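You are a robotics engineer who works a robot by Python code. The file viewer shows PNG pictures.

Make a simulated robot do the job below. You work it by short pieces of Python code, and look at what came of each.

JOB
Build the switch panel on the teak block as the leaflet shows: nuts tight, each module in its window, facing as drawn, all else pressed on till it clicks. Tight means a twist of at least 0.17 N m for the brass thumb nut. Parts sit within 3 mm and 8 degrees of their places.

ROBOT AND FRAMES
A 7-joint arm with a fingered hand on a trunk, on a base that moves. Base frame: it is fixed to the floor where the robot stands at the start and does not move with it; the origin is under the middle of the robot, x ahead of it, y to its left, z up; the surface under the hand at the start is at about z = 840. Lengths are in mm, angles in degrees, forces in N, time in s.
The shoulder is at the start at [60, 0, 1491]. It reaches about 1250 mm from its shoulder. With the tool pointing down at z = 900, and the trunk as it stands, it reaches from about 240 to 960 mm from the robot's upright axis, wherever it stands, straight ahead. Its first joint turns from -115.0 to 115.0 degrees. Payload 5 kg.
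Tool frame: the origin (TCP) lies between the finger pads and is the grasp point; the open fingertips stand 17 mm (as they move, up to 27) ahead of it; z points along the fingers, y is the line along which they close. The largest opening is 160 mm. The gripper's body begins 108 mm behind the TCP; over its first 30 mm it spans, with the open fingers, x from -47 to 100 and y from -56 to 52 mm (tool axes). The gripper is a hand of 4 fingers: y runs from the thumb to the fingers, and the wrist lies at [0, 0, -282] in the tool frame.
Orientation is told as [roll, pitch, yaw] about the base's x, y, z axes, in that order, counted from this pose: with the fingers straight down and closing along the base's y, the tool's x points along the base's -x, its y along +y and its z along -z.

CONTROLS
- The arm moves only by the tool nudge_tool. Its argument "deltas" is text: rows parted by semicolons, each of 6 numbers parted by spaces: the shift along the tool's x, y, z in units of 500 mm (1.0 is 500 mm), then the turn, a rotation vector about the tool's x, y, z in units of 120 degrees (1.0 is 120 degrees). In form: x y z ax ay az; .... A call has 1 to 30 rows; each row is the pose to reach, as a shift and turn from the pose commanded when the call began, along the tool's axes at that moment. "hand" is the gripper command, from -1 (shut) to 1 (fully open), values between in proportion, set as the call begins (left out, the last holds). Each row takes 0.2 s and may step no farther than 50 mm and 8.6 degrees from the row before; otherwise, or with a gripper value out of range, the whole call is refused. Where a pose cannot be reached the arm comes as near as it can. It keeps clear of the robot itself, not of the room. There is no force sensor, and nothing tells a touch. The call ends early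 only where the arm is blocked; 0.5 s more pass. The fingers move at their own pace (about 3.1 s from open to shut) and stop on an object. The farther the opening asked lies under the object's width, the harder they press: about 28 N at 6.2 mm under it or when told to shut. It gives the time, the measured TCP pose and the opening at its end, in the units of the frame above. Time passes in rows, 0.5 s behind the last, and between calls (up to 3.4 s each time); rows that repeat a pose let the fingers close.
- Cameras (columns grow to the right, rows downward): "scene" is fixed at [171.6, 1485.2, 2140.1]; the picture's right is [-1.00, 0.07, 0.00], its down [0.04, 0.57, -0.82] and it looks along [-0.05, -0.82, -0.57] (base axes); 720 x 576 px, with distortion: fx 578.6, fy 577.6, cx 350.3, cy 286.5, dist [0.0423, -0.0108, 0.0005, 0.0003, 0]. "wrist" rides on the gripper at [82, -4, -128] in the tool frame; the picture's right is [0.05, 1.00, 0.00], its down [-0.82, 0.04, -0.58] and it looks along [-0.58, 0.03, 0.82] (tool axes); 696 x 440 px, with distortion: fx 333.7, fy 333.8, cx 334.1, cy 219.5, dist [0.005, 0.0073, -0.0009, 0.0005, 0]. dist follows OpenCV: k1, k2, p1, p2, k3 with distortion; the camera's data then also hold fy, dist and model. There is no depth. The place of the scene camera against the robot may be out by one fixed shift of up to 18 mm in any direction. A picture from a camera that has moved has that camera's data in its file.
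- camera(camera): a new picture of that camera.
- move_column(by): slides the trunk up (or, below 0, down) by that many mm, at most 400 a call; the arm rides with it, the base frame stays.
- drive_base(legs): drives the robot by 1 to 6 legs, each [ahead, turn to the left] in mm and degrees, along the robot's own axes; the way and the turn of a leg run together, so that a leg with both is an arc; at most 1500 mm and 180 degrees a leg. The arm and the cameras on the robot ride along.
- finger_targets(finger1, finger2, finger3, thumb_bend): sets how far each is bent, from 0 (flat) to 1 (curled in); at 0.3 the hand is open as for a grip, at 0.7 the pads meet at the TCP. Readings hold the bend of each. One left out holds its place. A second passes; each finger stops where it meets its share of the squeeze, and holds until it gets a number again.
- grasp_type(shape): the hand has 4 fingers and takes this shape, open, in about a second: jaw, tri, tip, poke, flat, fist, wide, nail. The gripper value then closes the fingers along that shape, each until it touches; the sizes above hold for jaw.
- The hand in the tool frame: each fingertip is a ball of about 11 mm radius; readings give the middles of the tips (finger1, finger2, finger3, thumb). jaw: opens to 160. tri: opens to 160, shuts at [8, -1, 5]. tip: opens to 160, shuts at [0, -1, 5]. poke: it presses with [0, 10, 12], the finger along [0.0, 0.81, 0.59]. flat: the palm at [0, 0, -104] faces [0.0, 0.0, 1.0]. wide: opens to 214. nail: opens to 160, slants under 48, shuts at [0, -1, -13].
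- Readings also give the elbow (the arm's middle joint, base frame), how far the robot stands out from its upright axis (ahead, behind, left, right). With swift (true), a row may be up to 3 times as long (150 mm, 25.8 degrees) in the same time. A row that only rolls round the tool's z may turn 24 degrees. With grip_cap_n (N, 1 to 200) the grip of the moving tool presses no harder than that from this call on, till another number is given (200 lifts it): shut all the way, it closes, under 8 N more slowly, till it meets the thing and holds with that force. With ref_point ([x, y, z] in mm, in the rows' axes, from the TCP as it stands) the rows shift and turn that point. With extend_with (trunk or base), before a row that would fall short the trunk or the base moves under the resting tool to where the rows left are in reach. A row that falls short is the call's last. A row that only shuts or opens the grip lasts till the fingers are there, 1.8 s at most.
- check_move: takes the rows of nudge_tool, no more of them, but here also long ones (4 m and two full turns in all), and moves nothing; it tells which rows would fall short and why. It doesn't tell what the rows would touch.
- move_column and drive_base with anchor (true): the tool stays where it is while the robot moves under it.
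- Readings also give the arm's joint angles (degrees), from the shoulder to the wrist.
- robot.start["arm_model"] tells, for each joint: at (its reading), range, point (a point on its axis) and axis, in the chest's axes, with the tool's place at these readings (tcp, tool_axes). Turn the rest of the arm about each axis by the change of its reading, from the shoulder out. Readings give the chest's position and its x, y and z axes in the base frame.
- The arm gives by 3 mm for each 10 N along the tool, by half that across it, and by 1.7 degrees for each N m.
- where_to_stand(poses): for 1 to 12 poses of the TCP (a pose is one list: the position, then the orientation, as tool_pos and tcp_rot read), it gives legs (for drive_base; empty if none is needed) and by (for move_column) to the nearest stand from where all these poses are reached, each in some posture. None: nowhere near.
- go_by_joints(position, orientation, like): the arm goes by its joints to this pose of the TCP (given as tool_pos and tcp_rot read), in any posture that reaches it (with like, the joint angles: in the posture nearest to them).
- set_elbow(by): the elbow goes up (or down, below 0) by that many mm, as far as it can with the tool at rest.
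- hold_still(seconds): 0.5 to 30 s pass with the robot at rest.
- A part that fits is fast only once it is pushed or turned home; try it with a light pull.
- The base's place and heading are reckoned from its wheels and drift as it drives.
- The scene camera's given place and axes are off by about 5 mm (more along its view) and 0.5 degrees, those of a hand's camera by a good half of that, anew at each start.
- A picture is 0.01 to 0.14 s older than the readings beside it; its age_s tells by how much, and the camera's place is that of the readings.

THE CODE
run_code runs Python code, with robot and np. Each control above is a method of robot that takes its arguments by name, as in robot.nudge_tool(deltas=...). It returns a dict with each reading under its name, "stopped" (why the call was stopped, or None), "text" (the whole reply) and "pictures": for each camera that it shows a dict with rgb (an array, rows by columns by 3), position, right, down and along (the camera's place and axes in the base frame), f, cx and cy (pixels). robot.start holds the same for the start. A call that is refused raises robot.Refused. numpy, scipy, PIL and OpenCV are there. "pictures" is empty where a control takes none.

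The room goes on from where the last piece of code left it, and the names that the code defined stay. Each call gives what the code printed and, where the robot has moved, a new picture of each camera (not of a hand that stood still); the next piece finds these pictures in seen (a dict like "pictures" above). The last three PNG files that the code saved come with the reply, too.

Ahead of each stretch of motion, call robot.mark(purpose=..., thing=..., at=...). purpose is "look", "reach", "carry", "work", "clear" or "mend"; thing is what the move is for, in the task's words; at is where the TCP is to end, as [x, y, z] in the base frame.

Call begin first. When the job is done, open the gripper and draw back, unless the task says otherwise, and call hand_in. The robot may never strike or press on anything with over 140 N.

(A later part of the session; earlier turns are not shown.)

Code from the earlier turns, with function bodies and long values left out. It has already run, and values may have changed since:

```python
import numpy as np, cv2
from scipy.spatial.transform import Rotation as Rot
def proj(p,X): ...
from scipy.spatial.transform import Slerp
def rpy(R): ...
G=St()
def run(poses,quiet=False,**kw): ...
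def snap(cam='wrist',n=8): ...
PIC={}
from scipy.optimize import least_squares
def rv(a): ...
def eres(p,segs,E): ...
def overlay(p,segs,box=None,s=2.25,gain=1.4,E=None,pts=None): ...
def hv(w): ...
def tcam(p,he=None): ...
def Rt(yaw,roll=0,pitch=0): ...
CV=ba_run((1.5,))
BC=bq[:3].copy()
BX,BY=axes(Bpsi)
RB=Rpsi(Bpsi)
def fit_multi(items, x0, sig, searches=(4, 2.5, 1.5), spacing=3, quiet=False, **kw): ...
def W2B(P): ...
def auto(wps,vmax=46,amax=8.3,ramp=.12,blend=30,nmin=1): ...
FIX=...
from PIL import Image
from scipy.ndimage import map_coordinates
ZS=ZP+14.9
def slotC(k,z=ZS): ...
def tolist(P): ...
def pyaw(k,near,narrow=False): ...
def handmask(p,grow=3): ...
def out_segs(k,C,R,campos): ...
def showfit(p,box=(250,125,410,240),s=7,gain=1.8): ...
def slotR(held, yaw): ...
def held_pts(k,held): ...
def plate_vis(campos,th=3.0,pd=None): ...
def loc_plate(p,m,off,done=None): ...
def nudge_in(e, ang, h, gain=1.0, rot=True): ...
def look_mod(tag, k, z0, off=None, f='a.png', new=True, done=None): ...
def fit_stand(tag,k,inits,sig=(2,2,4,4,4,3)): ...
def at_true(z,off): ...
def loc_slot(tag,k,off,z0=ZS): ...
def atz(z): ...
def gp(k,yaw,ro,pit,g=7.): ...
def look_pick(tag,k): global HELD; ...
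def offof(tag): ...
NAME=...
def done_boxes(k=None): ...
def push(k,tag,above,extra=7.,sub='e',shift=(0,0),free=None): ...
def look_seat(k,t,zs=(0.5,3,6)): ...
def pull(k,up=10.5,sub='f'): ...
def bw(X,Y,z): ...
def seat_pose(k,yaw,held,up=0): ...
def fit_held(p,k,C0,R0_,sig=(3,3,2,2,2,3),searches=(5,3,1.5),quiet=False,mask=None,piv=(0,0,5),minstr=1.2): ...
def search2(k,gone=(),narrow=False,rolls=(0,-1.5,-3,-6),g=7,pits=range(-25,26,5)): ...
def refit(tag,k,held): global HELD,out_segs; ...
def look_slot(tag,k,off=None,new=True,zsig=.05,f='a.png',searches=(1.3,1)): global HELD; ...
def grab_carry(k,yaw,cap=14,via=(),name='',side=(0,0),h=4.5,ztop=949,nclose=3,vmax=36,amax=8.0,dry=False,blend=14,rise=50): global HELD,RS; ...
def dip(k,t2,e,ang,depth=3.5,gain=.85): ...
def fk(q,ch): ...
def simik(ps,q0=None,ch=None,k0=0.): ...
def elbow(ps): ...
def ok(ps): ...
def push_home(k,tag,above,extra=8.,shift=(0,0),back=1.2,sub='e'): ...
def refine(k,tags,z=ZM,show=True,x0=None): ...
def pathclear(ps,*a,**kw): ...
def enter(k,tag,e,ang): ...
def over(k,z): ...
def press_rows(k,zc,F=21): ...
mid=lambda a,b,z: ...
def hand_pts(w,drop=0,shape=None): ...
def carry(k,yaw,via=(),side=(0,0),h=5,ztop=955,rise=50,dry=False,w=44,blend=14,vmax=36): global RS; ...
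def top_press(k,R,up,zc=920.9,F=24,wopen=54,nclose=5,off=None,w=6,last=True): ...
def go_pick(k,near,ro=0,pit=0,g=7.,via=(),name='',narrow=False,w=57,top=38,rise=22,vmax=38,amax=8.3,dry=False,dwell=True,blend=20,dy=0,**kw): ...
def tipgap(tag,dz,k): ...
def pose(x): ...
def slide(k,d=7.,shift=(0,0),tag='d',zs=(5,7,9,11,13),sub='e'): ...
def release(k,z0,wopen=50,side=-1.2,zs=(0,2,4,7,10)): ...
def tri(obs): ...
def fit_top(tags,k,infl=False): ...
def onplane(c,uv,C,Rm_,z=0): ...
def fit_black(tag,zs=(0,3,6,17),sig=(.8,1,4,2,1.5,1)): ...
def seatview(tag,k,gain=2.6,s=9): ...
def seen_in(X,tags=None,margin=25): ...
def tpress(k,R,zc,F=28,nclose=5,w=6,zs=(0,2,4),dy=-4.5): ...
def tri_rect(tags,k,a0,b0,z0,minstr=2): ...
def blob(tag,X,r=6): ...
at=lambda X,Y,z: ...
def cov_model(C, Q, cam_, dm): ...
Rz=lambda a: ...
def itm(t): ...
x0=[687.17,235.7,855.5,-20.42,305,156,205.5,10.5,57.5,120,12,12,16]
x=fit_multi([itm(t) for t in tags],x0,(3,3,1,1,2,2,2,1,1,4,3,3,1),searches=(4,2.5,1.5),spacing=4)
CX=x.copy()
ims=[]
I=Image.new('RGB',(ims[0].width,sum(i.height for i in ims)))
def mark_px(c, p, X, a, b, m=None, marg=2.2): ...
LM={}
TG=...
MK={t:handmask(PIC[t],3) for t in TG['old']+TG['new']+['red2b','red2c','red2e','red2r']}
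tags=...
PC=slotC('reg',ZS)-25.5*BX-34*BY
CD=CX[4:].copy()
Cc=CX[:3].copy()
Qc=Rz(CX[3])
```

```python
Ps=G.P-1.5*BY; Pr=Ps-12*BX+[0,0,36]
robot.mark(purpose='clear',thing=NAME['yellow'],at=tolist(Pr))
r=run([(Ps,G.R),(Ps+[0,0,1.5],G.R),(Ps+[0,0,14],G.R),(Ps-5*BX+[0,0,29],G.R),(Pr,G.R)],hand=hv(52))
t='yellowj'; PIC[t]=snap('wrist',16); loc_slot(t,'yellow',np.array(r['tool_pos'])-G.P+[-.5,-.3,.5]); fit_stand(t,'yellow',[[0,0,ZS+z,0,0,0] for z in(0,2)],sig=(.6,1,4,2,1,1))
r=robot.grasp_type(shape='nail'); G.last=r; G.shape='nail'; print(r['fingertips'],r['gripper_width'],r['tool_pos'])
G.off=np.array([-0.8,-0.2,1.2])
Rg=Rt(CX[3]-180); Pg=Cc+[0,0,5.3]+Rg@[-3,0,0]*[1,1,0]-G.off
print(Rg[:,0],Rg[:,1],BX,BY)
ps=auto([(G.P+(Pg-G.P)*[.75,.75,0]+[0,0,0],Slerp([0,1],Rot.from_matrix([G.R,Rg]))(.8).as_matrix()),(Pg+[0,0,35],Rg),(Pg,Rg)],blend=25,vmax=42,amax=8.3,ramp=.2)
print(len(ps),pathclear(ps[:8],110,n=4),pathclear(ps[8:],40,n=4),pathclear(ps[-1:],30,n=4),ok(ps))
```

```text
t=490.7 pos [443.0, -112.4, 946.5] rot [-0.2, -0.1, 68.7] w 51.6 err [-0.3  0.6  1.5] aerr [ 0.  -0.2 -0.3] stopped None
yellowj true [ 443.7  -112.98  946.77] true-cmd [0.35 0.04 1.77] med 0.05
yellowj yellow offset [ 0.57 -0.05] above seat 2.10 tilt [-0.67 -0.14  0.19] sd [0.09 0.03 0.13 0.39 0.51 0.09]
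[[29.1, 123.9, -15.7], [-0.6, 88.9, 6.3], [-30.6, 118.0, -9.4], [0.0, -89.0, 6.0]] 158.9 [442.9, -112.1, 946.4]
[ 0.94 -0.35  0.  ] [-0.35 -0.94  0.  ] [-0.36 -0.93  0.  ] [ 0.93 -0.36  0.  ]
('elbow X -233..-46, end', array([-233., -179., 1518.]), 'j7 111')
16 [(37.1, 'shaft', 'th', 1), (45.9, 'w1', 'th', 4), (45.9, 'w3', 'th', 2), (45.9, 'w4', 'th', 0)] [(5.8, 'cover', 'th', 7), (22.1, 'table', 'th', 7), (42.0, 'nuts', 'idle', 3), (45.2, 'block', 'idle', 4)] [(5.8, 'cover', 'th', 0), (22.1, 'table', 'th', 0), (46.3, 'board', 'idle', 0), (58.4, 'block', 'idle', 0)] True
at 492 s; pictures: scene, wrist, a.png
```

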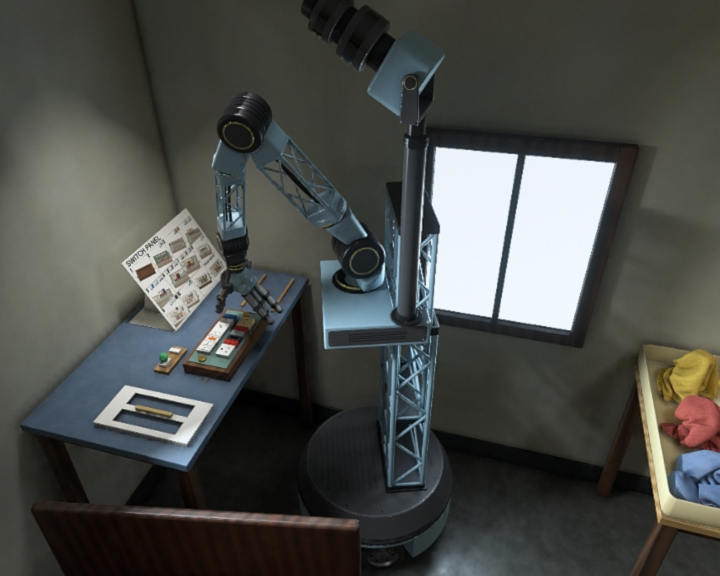

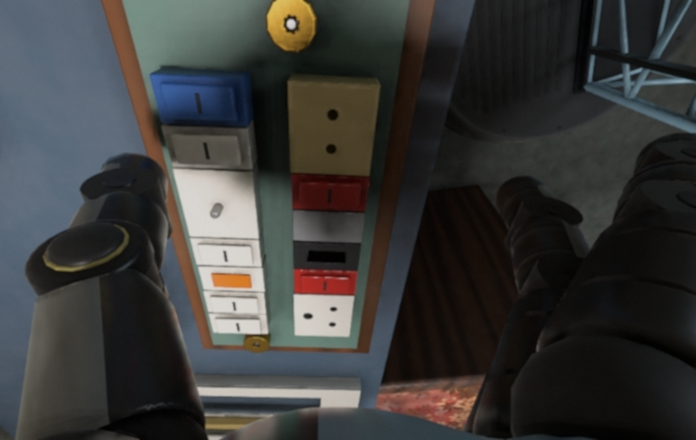

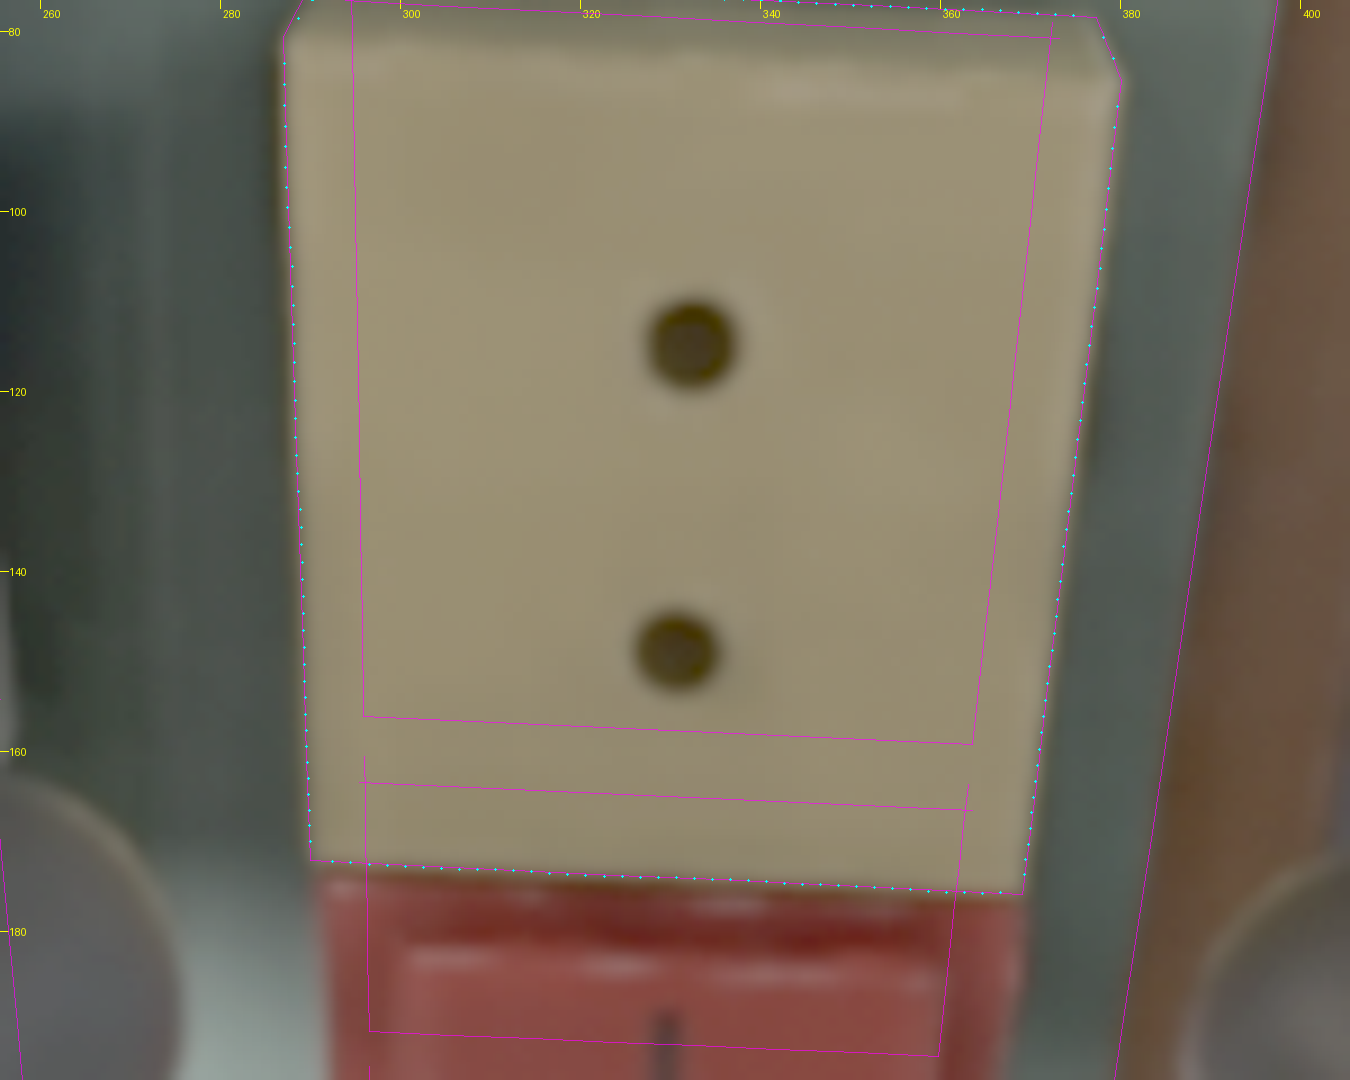

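```python
PIC['mods']=snap('wrist',24); CV['mods']=loc_plate(PIC['mods'],handmask(PIC['mods']),offof('yellowj')); print(offof('mods'),CV['mods']['med'])
Pg=Cc+[0,0,5.0]+Rg@[3,0,0]*[1,1,0]-G.off
Ph=Pg+[0,0,18]
ps=auto([(G.P+(Pg-G.P)*[.8,.8,0]-[0,0,15],Slerp([0,1],Rot.from_matrix([G.R,Rg]))(.85).as_matrix()),(Ph+[0,0,15],Rg),(Ph,Rg)],blend=25,vmax=42,amax=8.3,ramp=.2)
print(len(ps),pathclear(ps[:8],110,n=4),pathclear(ps[8:],40,n=4),ok(ps))
robot.mark(purpose='reach',thing='cover',at=tolist(Pg))
r=run(ps,hand=hv(27)); print(r['fingertips']); G.yaw=CX[3]-180
def fit_cov(tag,C0,Q0,sig=(3,3,2,.4,.4,1),dsig=None,searches=(5,3,1.5),show=True,mask=None,quiet=False):
    p=PIC[tag]; t=tcam(p); m=handmask(p,3) if mask is None else mask
    ds=np.full(9,1e-3) if dsig is None else np.array(dsig)
    f=lambda x:cov_model(x[:3],rv(x[3:6])@Q0,t['position'],x[6:])
    x=fit_multi([(t,m,f)],np.r_[C0,0,0,0,CD],np.r_[sig,ds],searches=searches,spacing=4,quiet=True)
    if not quiet: print(tag,'cover in tool',x[:3],'turn',x[3:6],'med',G.med,'n',len(G.E[0]),'sd',G.sd[:6],'' if dsig is None else x[6:])
    if show: overlay(t,f(x)[0],(0,0,696,440),2,1.0,E=G.E[0]).save('a.png')
    return x[:3],rv(x[3:6])@Q0,x[6:]
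PIC['cova']=snap('wrist',16)
Pt=G.P+G.off; Ct,Qt,dm=fit_cov('cova',G.R.T@(Cc-Pt),G.R.T@Qc); print('expected',G.R.T@(Cc-Pt))
```

```text
[0.42 0.3  1.75] 0.057580665827383366
('elbow X -229..-46, end', array([-229., -183., 1528.]), 'j7 111')
15 [(35.7, 'shaft', 'th', 1), (36.8, 'red1', 'idle', 7), (40.1, 'pin3', 'f2', 7), (40.3, 'w1', 'th', 4)] [(22.7, 'cover', 'f2', 6), (33.9, 'w1', 'idle', 1), (38.8, 'pin3', 'idle', 0), (39.8, 'nuts', 'idle', 2)] True
t=495.2 pos [687.6, 239.4, 880.7] rot [-0.1, 0.0, 159.7] w 28.7 err [-1.3  2.8  3.2] aerr [ 0.1 -0.   0.2] stopped None
[[30.0, 125.4, -14.9], [-0.3, 24.0, -12.3], [-29.2, 123.6, -13.9], [-0.2, -25.3, -13.4]]
cova cover in tool [-1.32  1.17 21.93] turn [1.35 0.78 0.37] med [0.4] n 440 sd [0.06 0.02 0.05 0.04 0.03 0.02] 
expected [-3. -0. 23.]
at 495 s; pictures: scene, wrist, a.png
```

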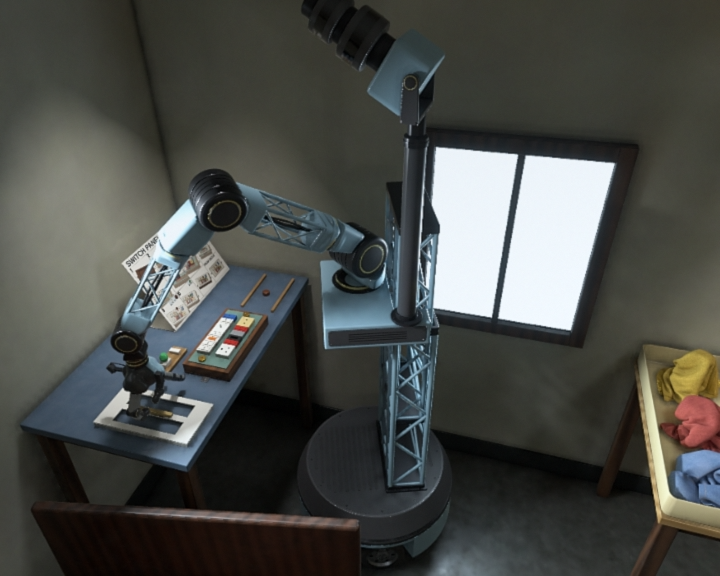

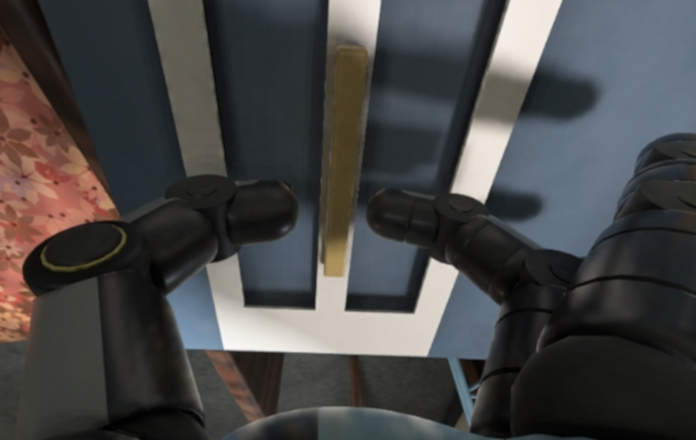

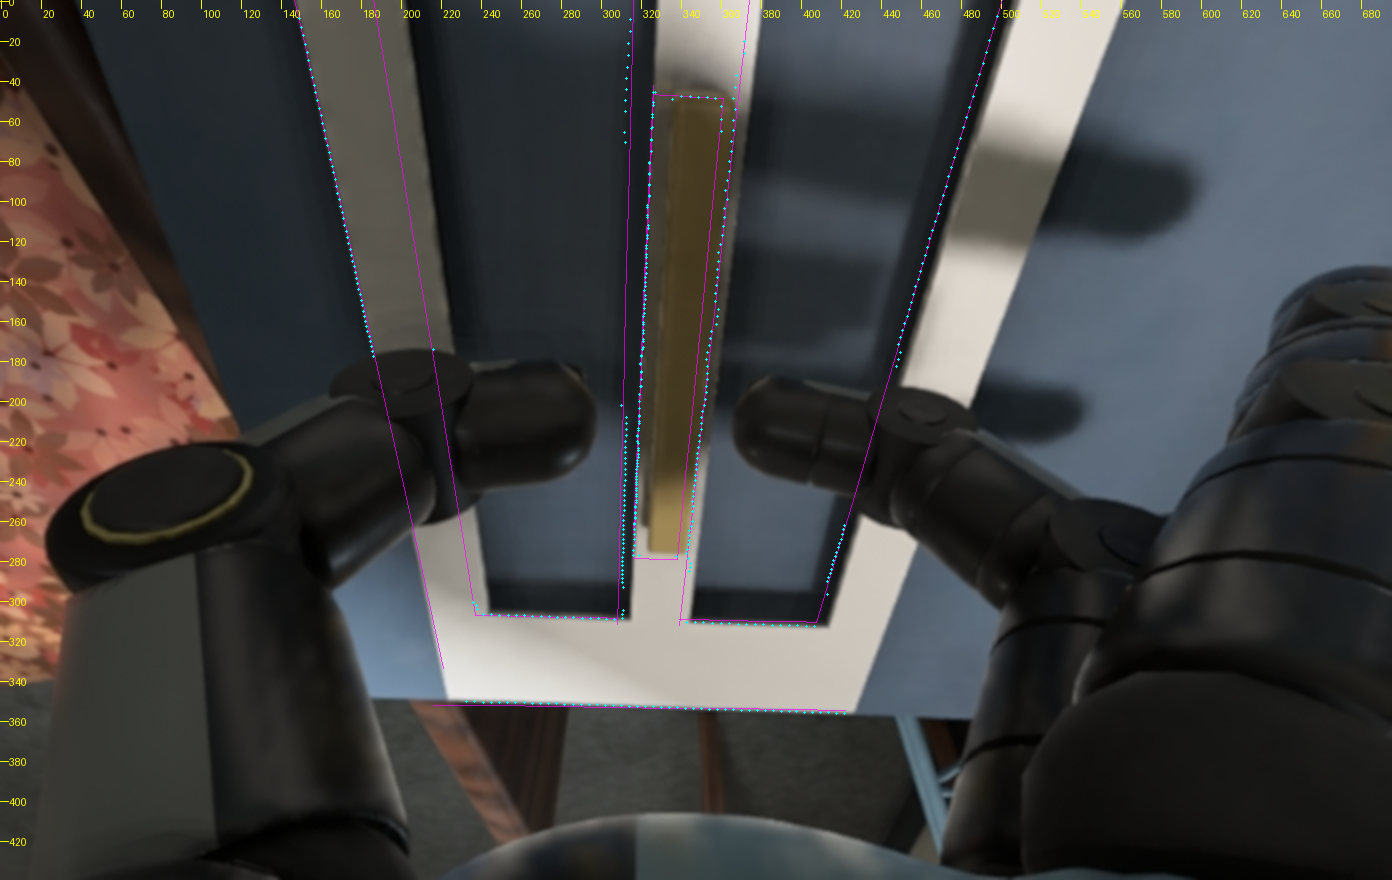

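```python
def cov_segs(C,Q,cam_,dm,th=2.5):
    L,W,wl,wi,wo,hl,hw,hh,sk=dm; P=lambda a,b,z=0:C+Q@[a,b,z]; cl=Q.T@(np.array(cam_)-C); S=[]; sx=np.sign(cl[0])
    def lng(a0,a1,b,z,n): 
        xs=np.linspace(a0,a1,n+1); return [(P(sx*xs[i],b,z),P(sx*xs[i+1],b,z)) for i in range(n)]
    for s in(-1,1):
        S+=lng(-L/2,105,s*W/2,0,4)
        for b in(s*wi,s*wo):
            facing=(cl[1]-b)*(s*(wi+wo)/2-b)>0; S+=lng(-wl/2,wl/2,b,-th*facing,4)
        S.append((P(-sx*wl/2,s*wi,-th),P(-sx*wl/2,s*wo,-th)))
        S.append((P(sx*wl/2,s*wi,-th*(abs(cl[0])<wl/2)),P(sx*wl/2,s*wo,-th*(abs(cl[0])<wl/2))))
        S+=lng(-hl/2,hl/2,s*hw/2,hh,2)
    S+=[(P(-sx*L/2,-W/2),P(-sx*L/2,W/2)),(P(-sx*hl/2,-hw/2,hh),P(-sx*hl/2,hw/2,hh)),(P(sx*hl/2,-hw/2,0),P(sx*hl/2,hw/2,0))]
    return S,[(P(0,0,hh/2),Q,(hl/2-.4,hw/2-.4,hh/2-.4))]
def fit_cov(tag,C0,Q0,sig=(3,3,2,.4,.4,1),dsig=None,searches=(4,2.5,1.5),show=True,mask=None,starts=([0,0,0],),use=None):
    p=PIC[tag]; t=tcam(p); m=handmask(p,4) if mask is None else mask
    ds=np.full(9,1e-3) if dsig is None else np.array(dsig); best=None
    def f(x):
        S,B=cov_segs(x[:3],rv(x[3:6])@Q0,t['position'],x[6:]); return (S if use is None else [S[i] for i in use]),B
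    for d in starts:
        x=fit_multi([(t,m,f)],np.r_[C0+d,0,0,0,CD],np.r_[sig,ds],searches=searches,spacing=4,quiet=True)
        r=np.abs(eres(t,f(x)[0],G.E[0])); sc=G.E[0][r<.6,6].sum()
        if best is None or sc>best[0]: best=(sc,x,G.E[0],G.med,G.sd)
    x=best[1]; G.E=[best[2]]; G.S=f(x)[0]
    print(tag,'cover in tool',x[:3],'turn',x[3:6],'med',best[3],'n',len(best[2]),'sd',best[4][:6],'' if dsig is None else x[6:])
    if show: overlay(t,f(x)[0],(0,0,696,440),2,1.0,E=best[2]).save('a.png')
    return x[:3],rv(x[3:6])@Q0,x[6:]
Ct,Qt,dm=fit_cov('cova',G.R.T@(Cc-Pt),G.R.T@Qc,starts=[[0,y,z] for y in(3,4.5,6) for z in(0,2)],dsig=(.01,1,.5,.5,.5,1,1,1,.01),sig=(3,3,2,.3,.3,1))
```

```text
cova cover in tool [-4.32  5.03 26.64] turn [ 0.15 -0.11  0.32] med [0.14] n 580 sd [0.45 0.02 0.33 0.03 0.04 0.02] [304.9  158.32 209.49  10.07  59.17 122.02  13.71  24.58  16.02]
at 495 s; pictures: a.png
```

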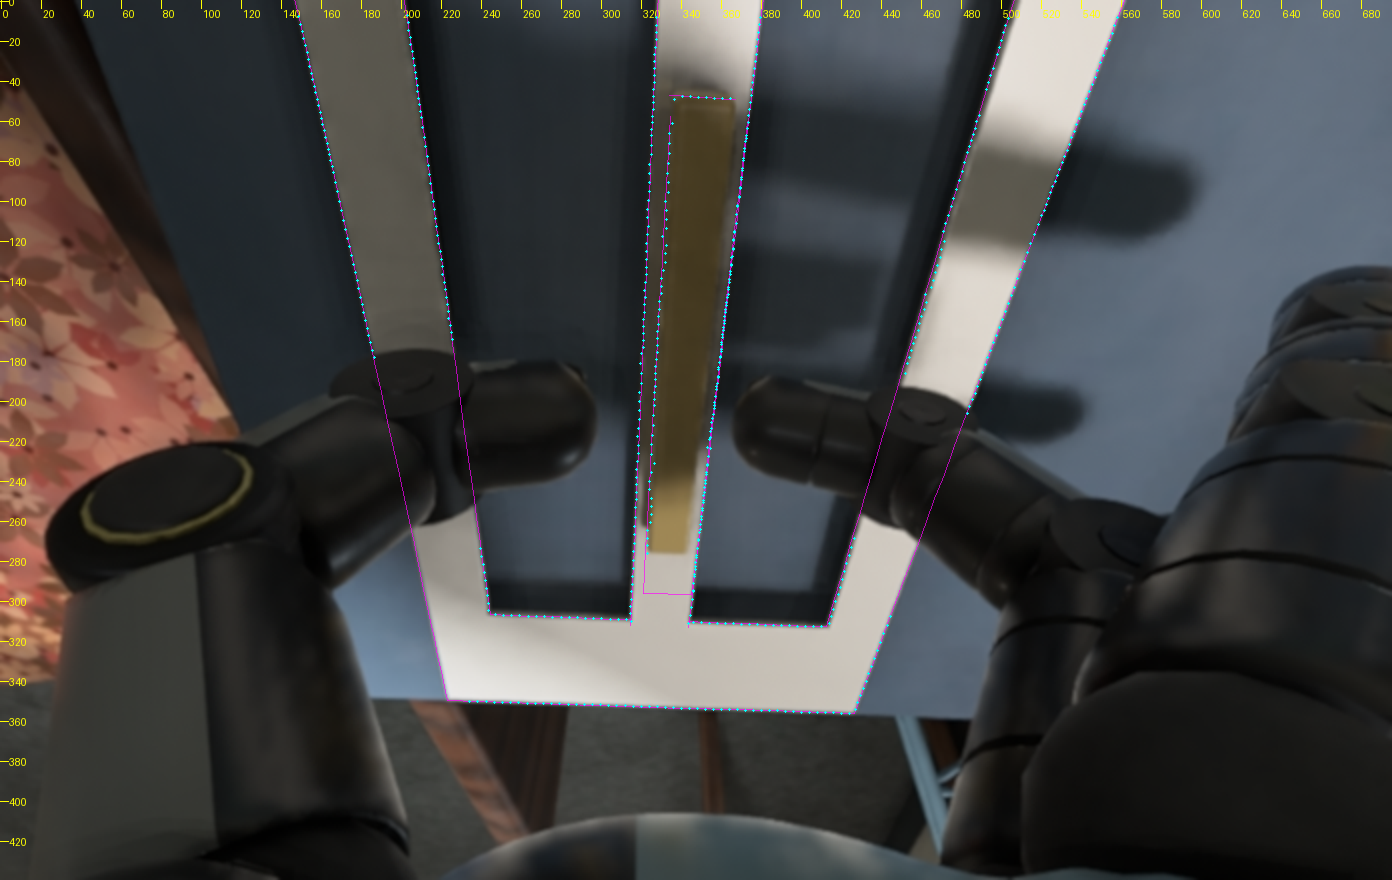

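```python
CD[:]=[304.9,158.1,206.6,10.05,58.1,120.5,12,11,16]
usen=[i for i in range(35) if i not in(14,15,30,31,33,34)]
import functools
_cs=cov_segs; cov_segs=functools.partial(_cs,th=0)
Ct,Qt,dm=fit_cov('cova',np.array([-4.3,5,26.5]),G.R.T@Qc,dsig=(.01,.01,2,.5,.5,.01,.01,.01,.01),sig=(3,3,2,.3,.3,1),use=usen,searches=(2.5,1.5),show=False)
t=tcam(PIC['cova']); S=cov_segs(Ct,Qt,t['position'],dm)[0]
ims=[overlay(t,S,(315,25,385,85),10,2.0),overlay(t,S,(295,245,365,305),10,1.0)]
I=Image.new('RGB',(1400,600)); I.paste(ims[0],(0,0)); I.paste(ims[1],(700,0)); I.save('a.png')
ims=[overlay(t,S,(480,5,550,65),10,1.0),overlay(t,S,(385,270,455,330),10,1.0)]
I=Image.new('RGB',(1400,600)); I.paste(ims[0],(0,0)); I.paste(ims[1],(700,0)); I.save('b.png')
```

```text
cova cover in tool [-3.38  4.93 26.39] turn [ 0.01 -0.21  0.32] med [0.11] n 461 sd [0.25 0.02 0.05 0.03 0.05 0.02] [304.9  158.1  204.65  10.05  58.21 120.5   12.    11.    16.  ]
at 495 s; pictures: a.png, b.png
```

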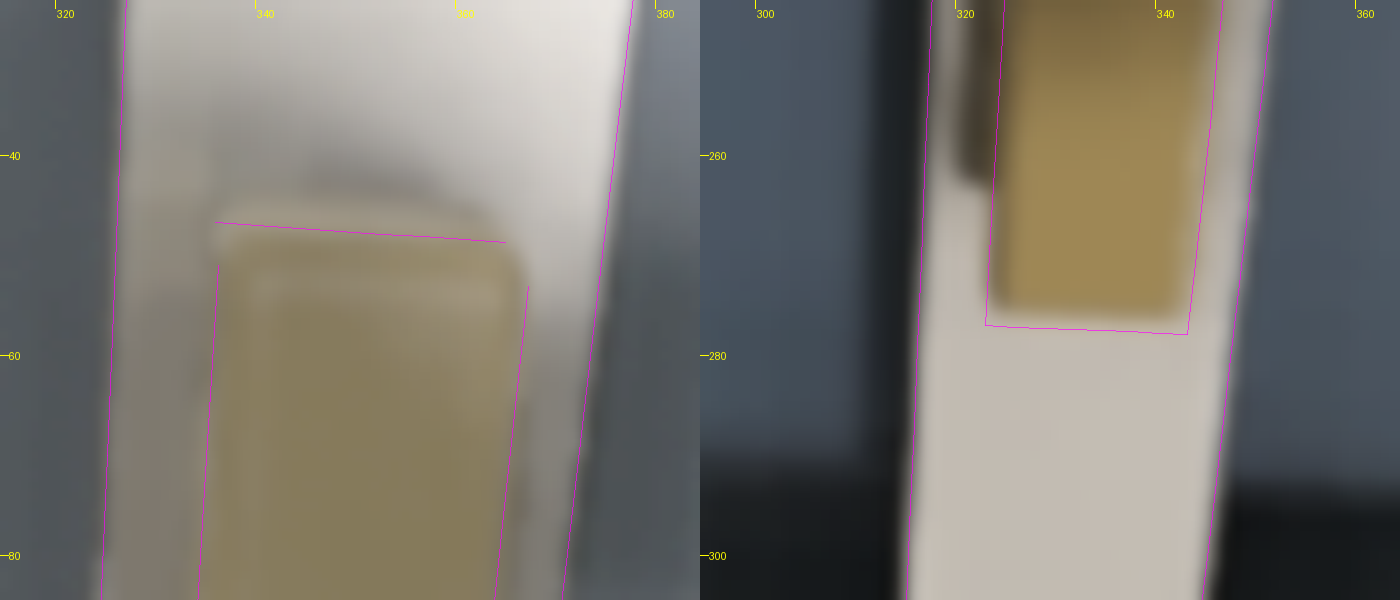

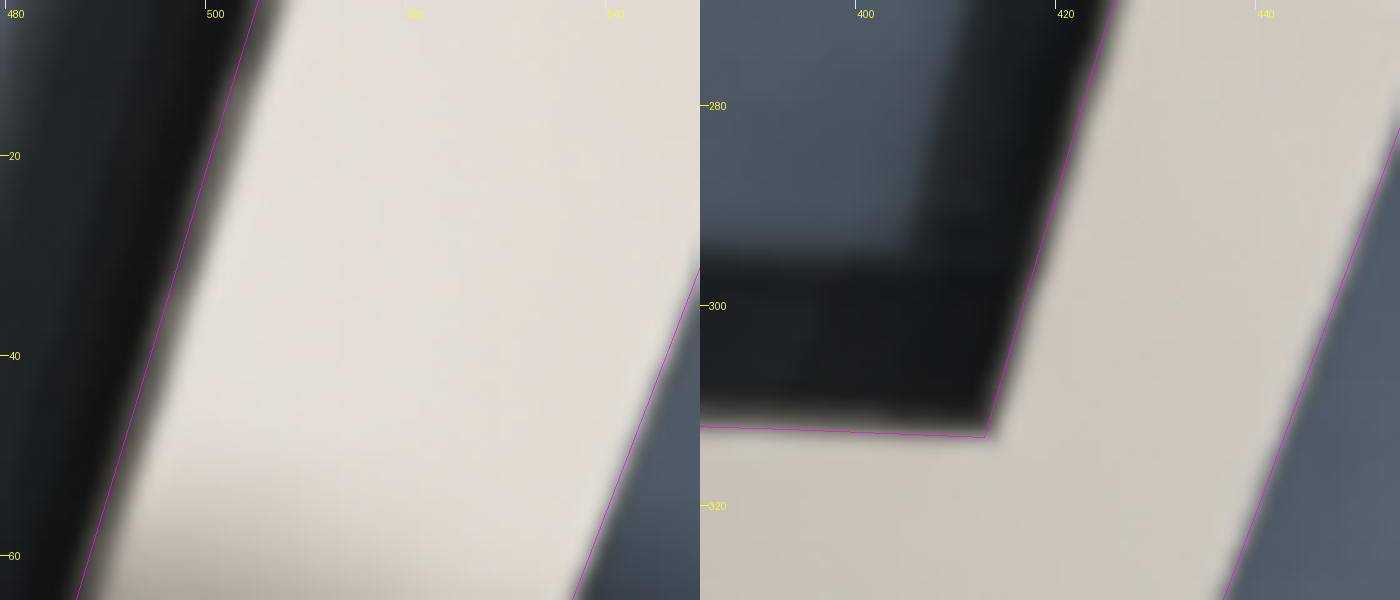

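```python
print('clock',G.last['clock'],'cmd',G.P,'cover in tool',Ct)
CD[:]=[304.9,158.1,204.8,10.05,58.2,120,12,10.2,16]
R2=G.R@rv([0,0,.3]); P2=G.P+G.R@[Ct[0]+3,Ct[1]+0.8,0]-[0,0,25.9-3.0]
robot.mark(purpose='reach',thing='cover',at=tolist(P2))
r=run([(P2+[0,0,z],R2) for z in(15,6,1.5,0)]); print(r['fingertips'])
PIC['covb']=snap('wrist',16)
Ct,Qt,dm=fit_cov('covb',np.array([-3,-.8,3.5]),rv([0,0,-.3])@Qt,sig=(3,3,2,.3,.3,1),use=usen,starts=[[0,y,0] for y in(-1.5,0,1.5)])
```

```text
clock 495.2 cmd [688.95 236.61 877.54] cover in tool [-3.38  4.93 26.39]
t=496.7 pos [686.2, 234.1, 855.8] rot [0.0, 0.1, 159.2] w 28.7 err [-0.4  2.7  1.2] aerr [-0.  -0.1 -0. ] stopped None
[[30.0, 125.4, -14.9], [-0.3, 24.0, -12.3], [-29.2, 123.6, -13.9], [-0.2, -25.3, -13.4]]
covb cover in tool [-3.35 -1.4   2.3 ] turn [-0.02  0.01 -0.24] med [0.19] n 492 sd [0.15 0.01 0.03 0.02 0.03 0.01]
at 497 s; pictures: scene, wrist, a.png
```

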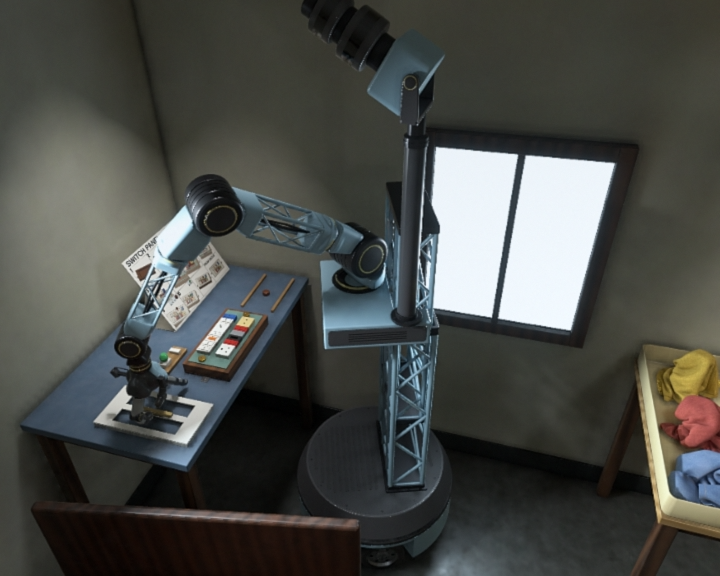

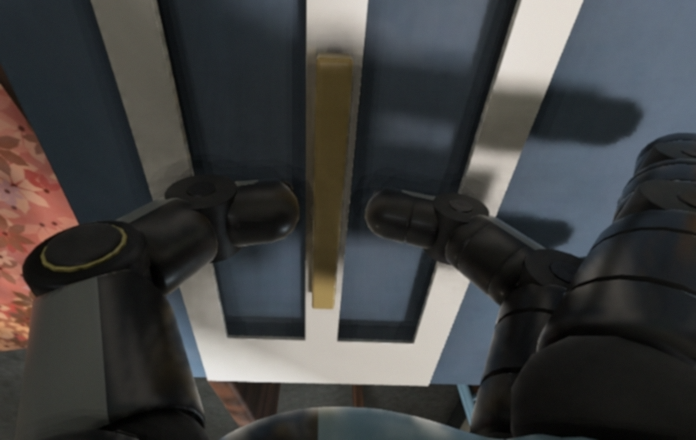

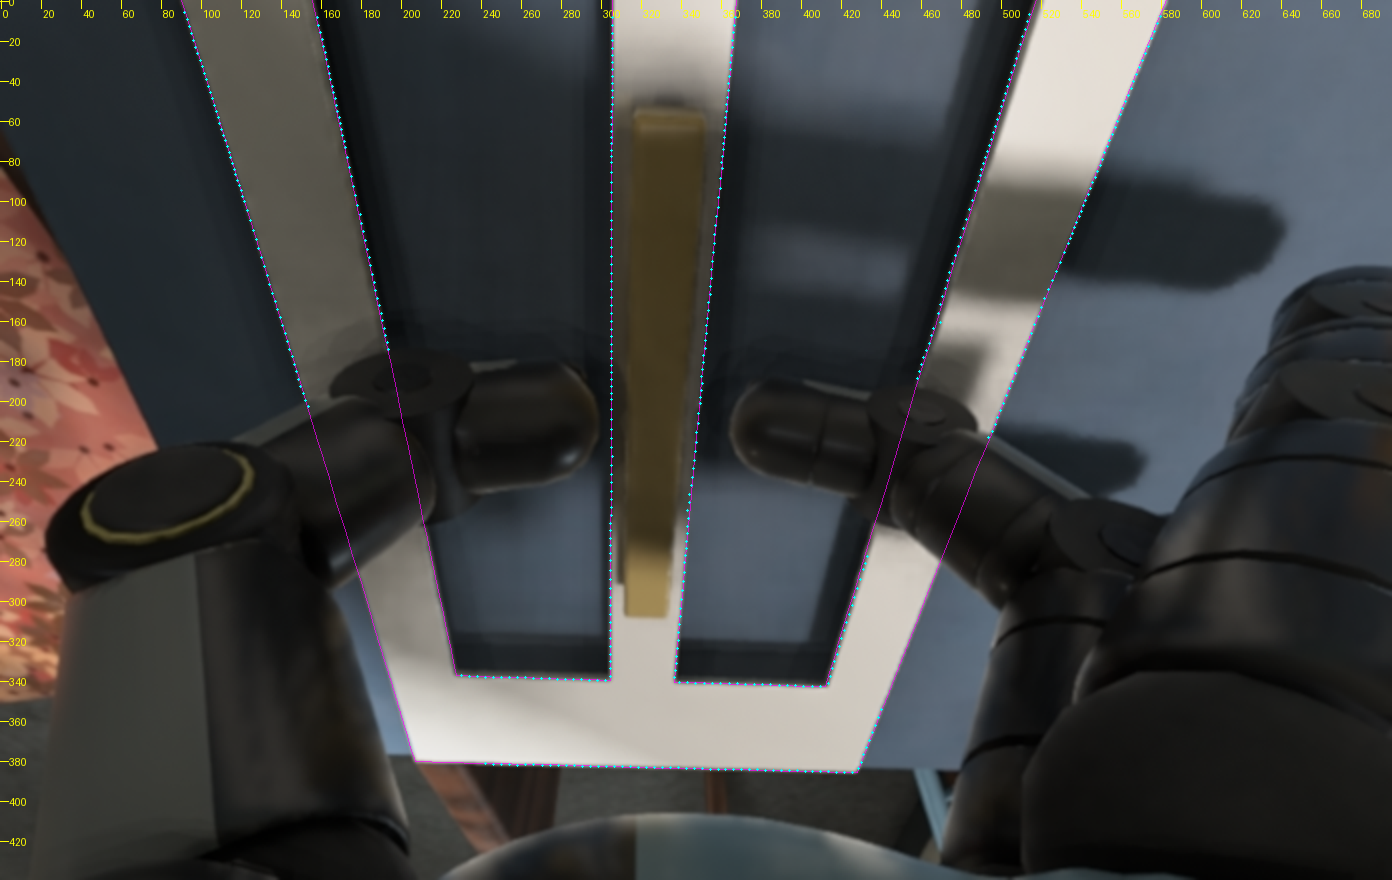

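```python
P1=G.P+[0,0,1.5]+G.R@[0,-.3,0]
r=run([(P1,G.R)]*4,hand=-1,grip_cap_n=16); print(r['fingertips'])
if 6<r['gripper_width']<15:
    robot.mark(purpose='carry',thing='cover',at=tolist(PC+[0,0,1]))
    r=run([(P1+[0,0,z],G.R) for z in(5,13,23,34)]); print(r['fingertips'])
PIC['covc']=snap('wrist',16)
Ct,Qt,dm=fit_cov('covc',np.array([-3.3,-1.2,3.5]),Qt,sig=(3,3,2,2,2,2),use=usen,starts=[[0,y,z] for y in(-1.5,0,1.5) for z in(0,-2)])
```

```text
t=498.7 pos [686.0, 232.7, 857.2] rot [0.0, 0.0, 159.2] w 5.4 err [-0.7  1.   1.1] aerr [ 0.  0. -0.] stopped None
[[29.4, 106.4, -1.2], [-0.5, 10.9, -11.7], [-29.2, 106.4, -1.2], [0.0, -17.6, -12.9]]
covc cover in tool [-3.46 -1.59  3.93] turn [-0.02  0.01  0.05] med [0.18] n 468 sd [0.15 0.02 0.03 0.02 0.03 0.01]
at 499 s; pictures: scene, wrist, a.png
```

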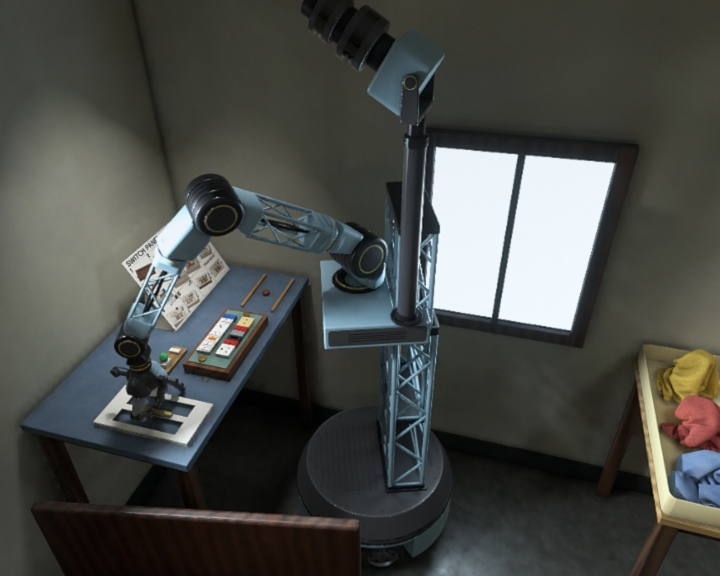

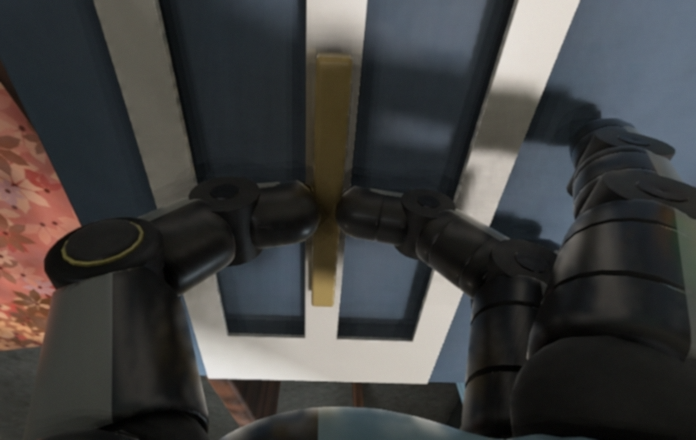

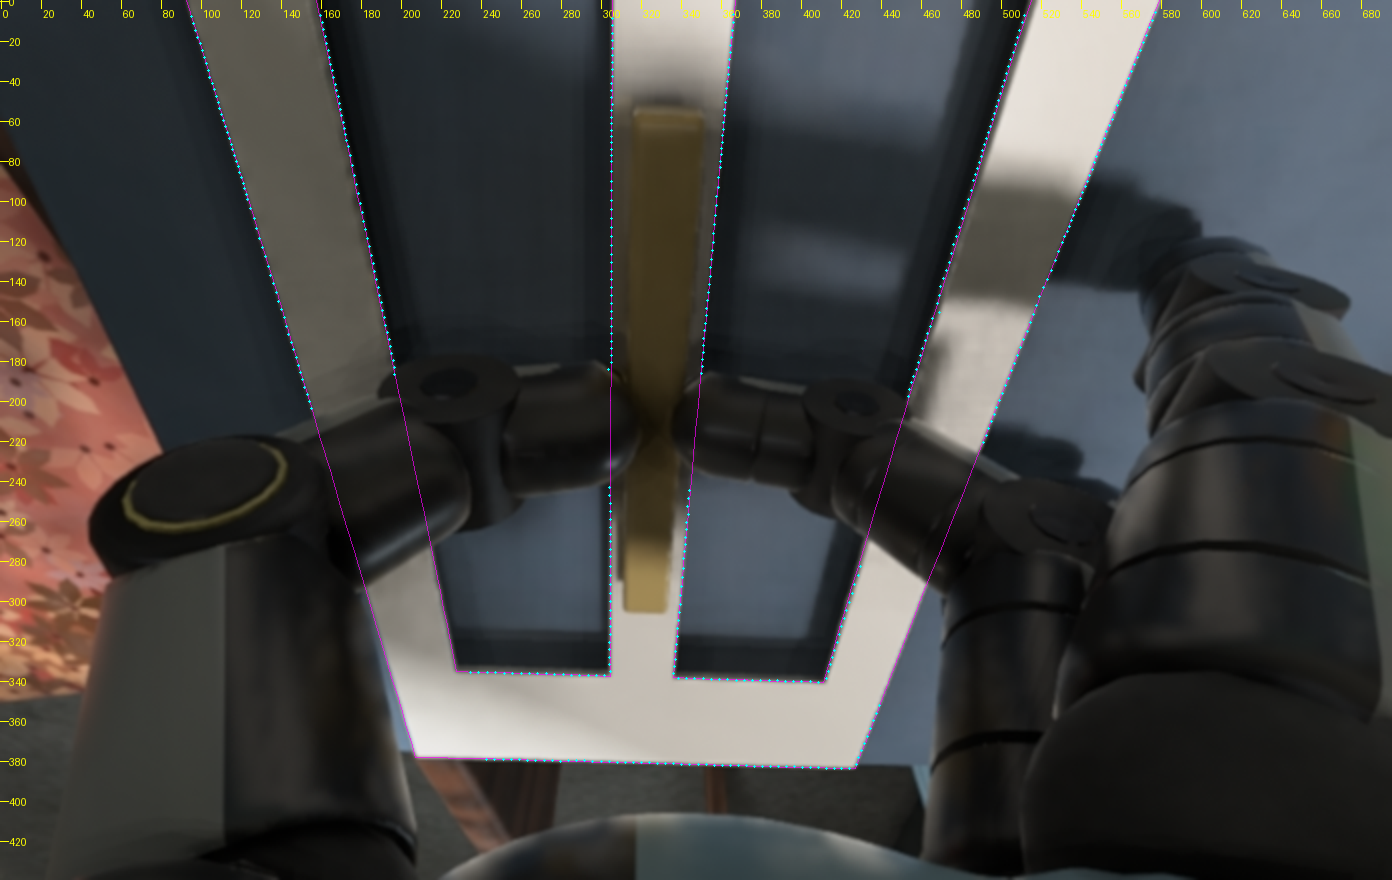

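```python
robot.mark(purpose='carry',thing='cover',at=tolist(PC+[0,0,1]))
r=run([(P1+[0,0,z],G.R) for z in(4,10,18,28)]); print(r['fingertips'])
PIC['covd']=snap('wrist',16); Q0=Qt.copy()
Ct,Qt,dm=fit_cov('covd',Ct,Q0,sig=(3,3,2,2,2,2),use=usen,starts=[[0,y,z] for y in(-1.5,0,1.5) for z in(0,2)])
```

```text
t=500.0 pos [686.0, 232.6, 886.9] rot [0.0, 0.1, 159.1] w 4.9 err [-0.7  0.9  2.8] aerr [-0.  -0.1 -0.1] stopped None
[[29.4, 96.5, 4.3], [-0.5, 10.9, -11.7], [-30.4, 99.9, 3.2], [0.0, -17.6, -12.9]]
covd cover in tool [-3.4  -1.54  4.11] turn [-0.25  0.1   0.02] med [0.22] n 463 sd [0.15 0.02 0.03 0.03 0.03 0.02]
at 500 s; pictures: scene, wrist, a.png
```

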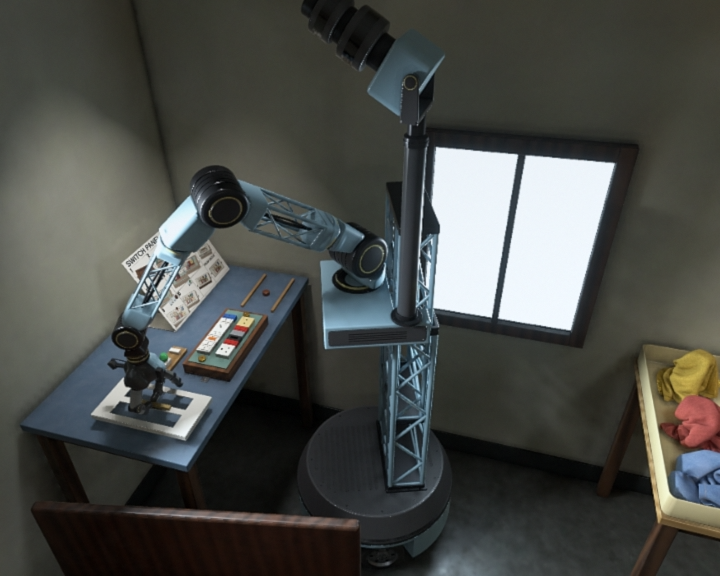

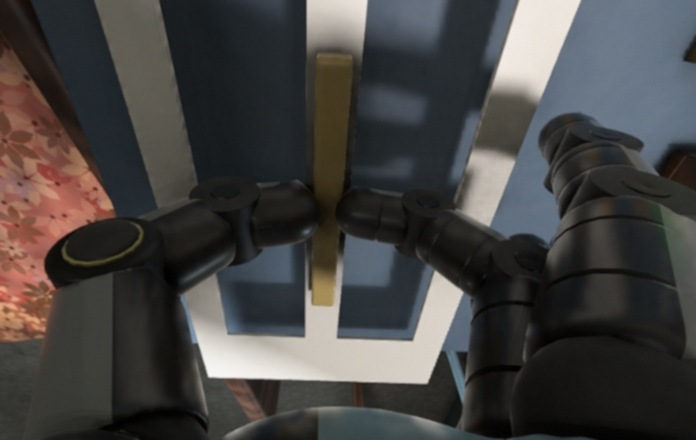

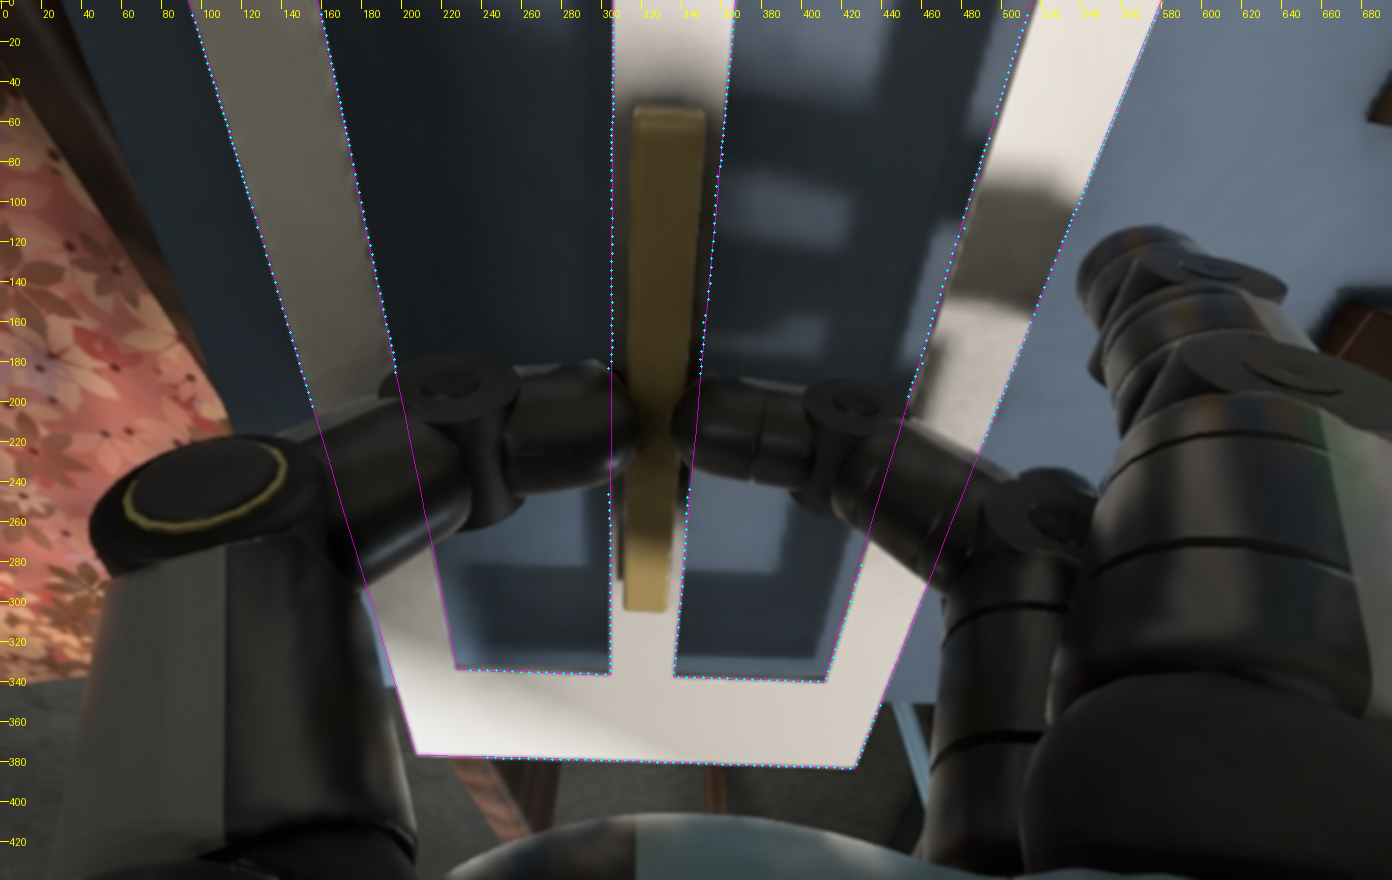

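```python
CH=(Ct.copy(),Qt.copy()); ZC=895.6
def cov_tool(C,held,Q=None):
    Q=min((RB,RB@rv([0,0,180])),key=lambda Q_:Rot.from_matrix((Q_@held[1].T).T@Rt(-291)).magnitude()) if Q is None else Q
    R=Q@held[1].T; return C-R@held[0],R,Q
G.off=np.array([-0.7,0.3,2.0])
Ph,Rh,QS=cov_tool(np.r_[PC[:2],907.0],CH); Ph=Ph-G.off
Sl=Slerp([0,1],Rot.from_matrix([G.R,Rh])); zt=940
mix=lambda f,z:np.r_[(G.P+(Ph-G.P)*f)[:2],z]
ps=auto([(mix(.04,925),Sl(.03).as_matrix()),(mix(.25,zt),Sl(.28).as_matrix()),(mix(.85,zt),Sl(.95).as_matrix()),(mix(1,zt-3),Rh),(Ph,Rh)],blend=14,vmax=32,amax=6.5,ramp=.22)
g=np.array([[a,b,-16] for a in np.linspace(-152,152,39) for b in(-79,79)]+[[a,b,-16] for a in(-152,152) for b in np.linspace(-79,79,21)]+[[a,b,-2.5] for a in np.linspace(-152,152,39) for b in(-68,-10,0,10,68)],float)
ex=(CH[0]+g@CH[1].T,np.zeros(len(g)))
print(len(ps),rpy(Rh),pathclear(ps,6,drop=18,excl=('cover',),n=6,extra=ex),ok(ps))
```

```text
('elbow X -223..-88, end', array([ -88., -158., 1617.]), 'j7 138')
20 [-0.27  0.09 68.82] [(7.2, 'black', 'held', 19), (7.2, 'blue', 'held', 19), (7.2, 'grey', 'held', 19), (7.2, 'orange', 'held', 19), (11.8, 'red1', 'held', 18), (11.8, 'red2', 'held', 18)] True
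at 500 s; pictures: scene, wrist
```

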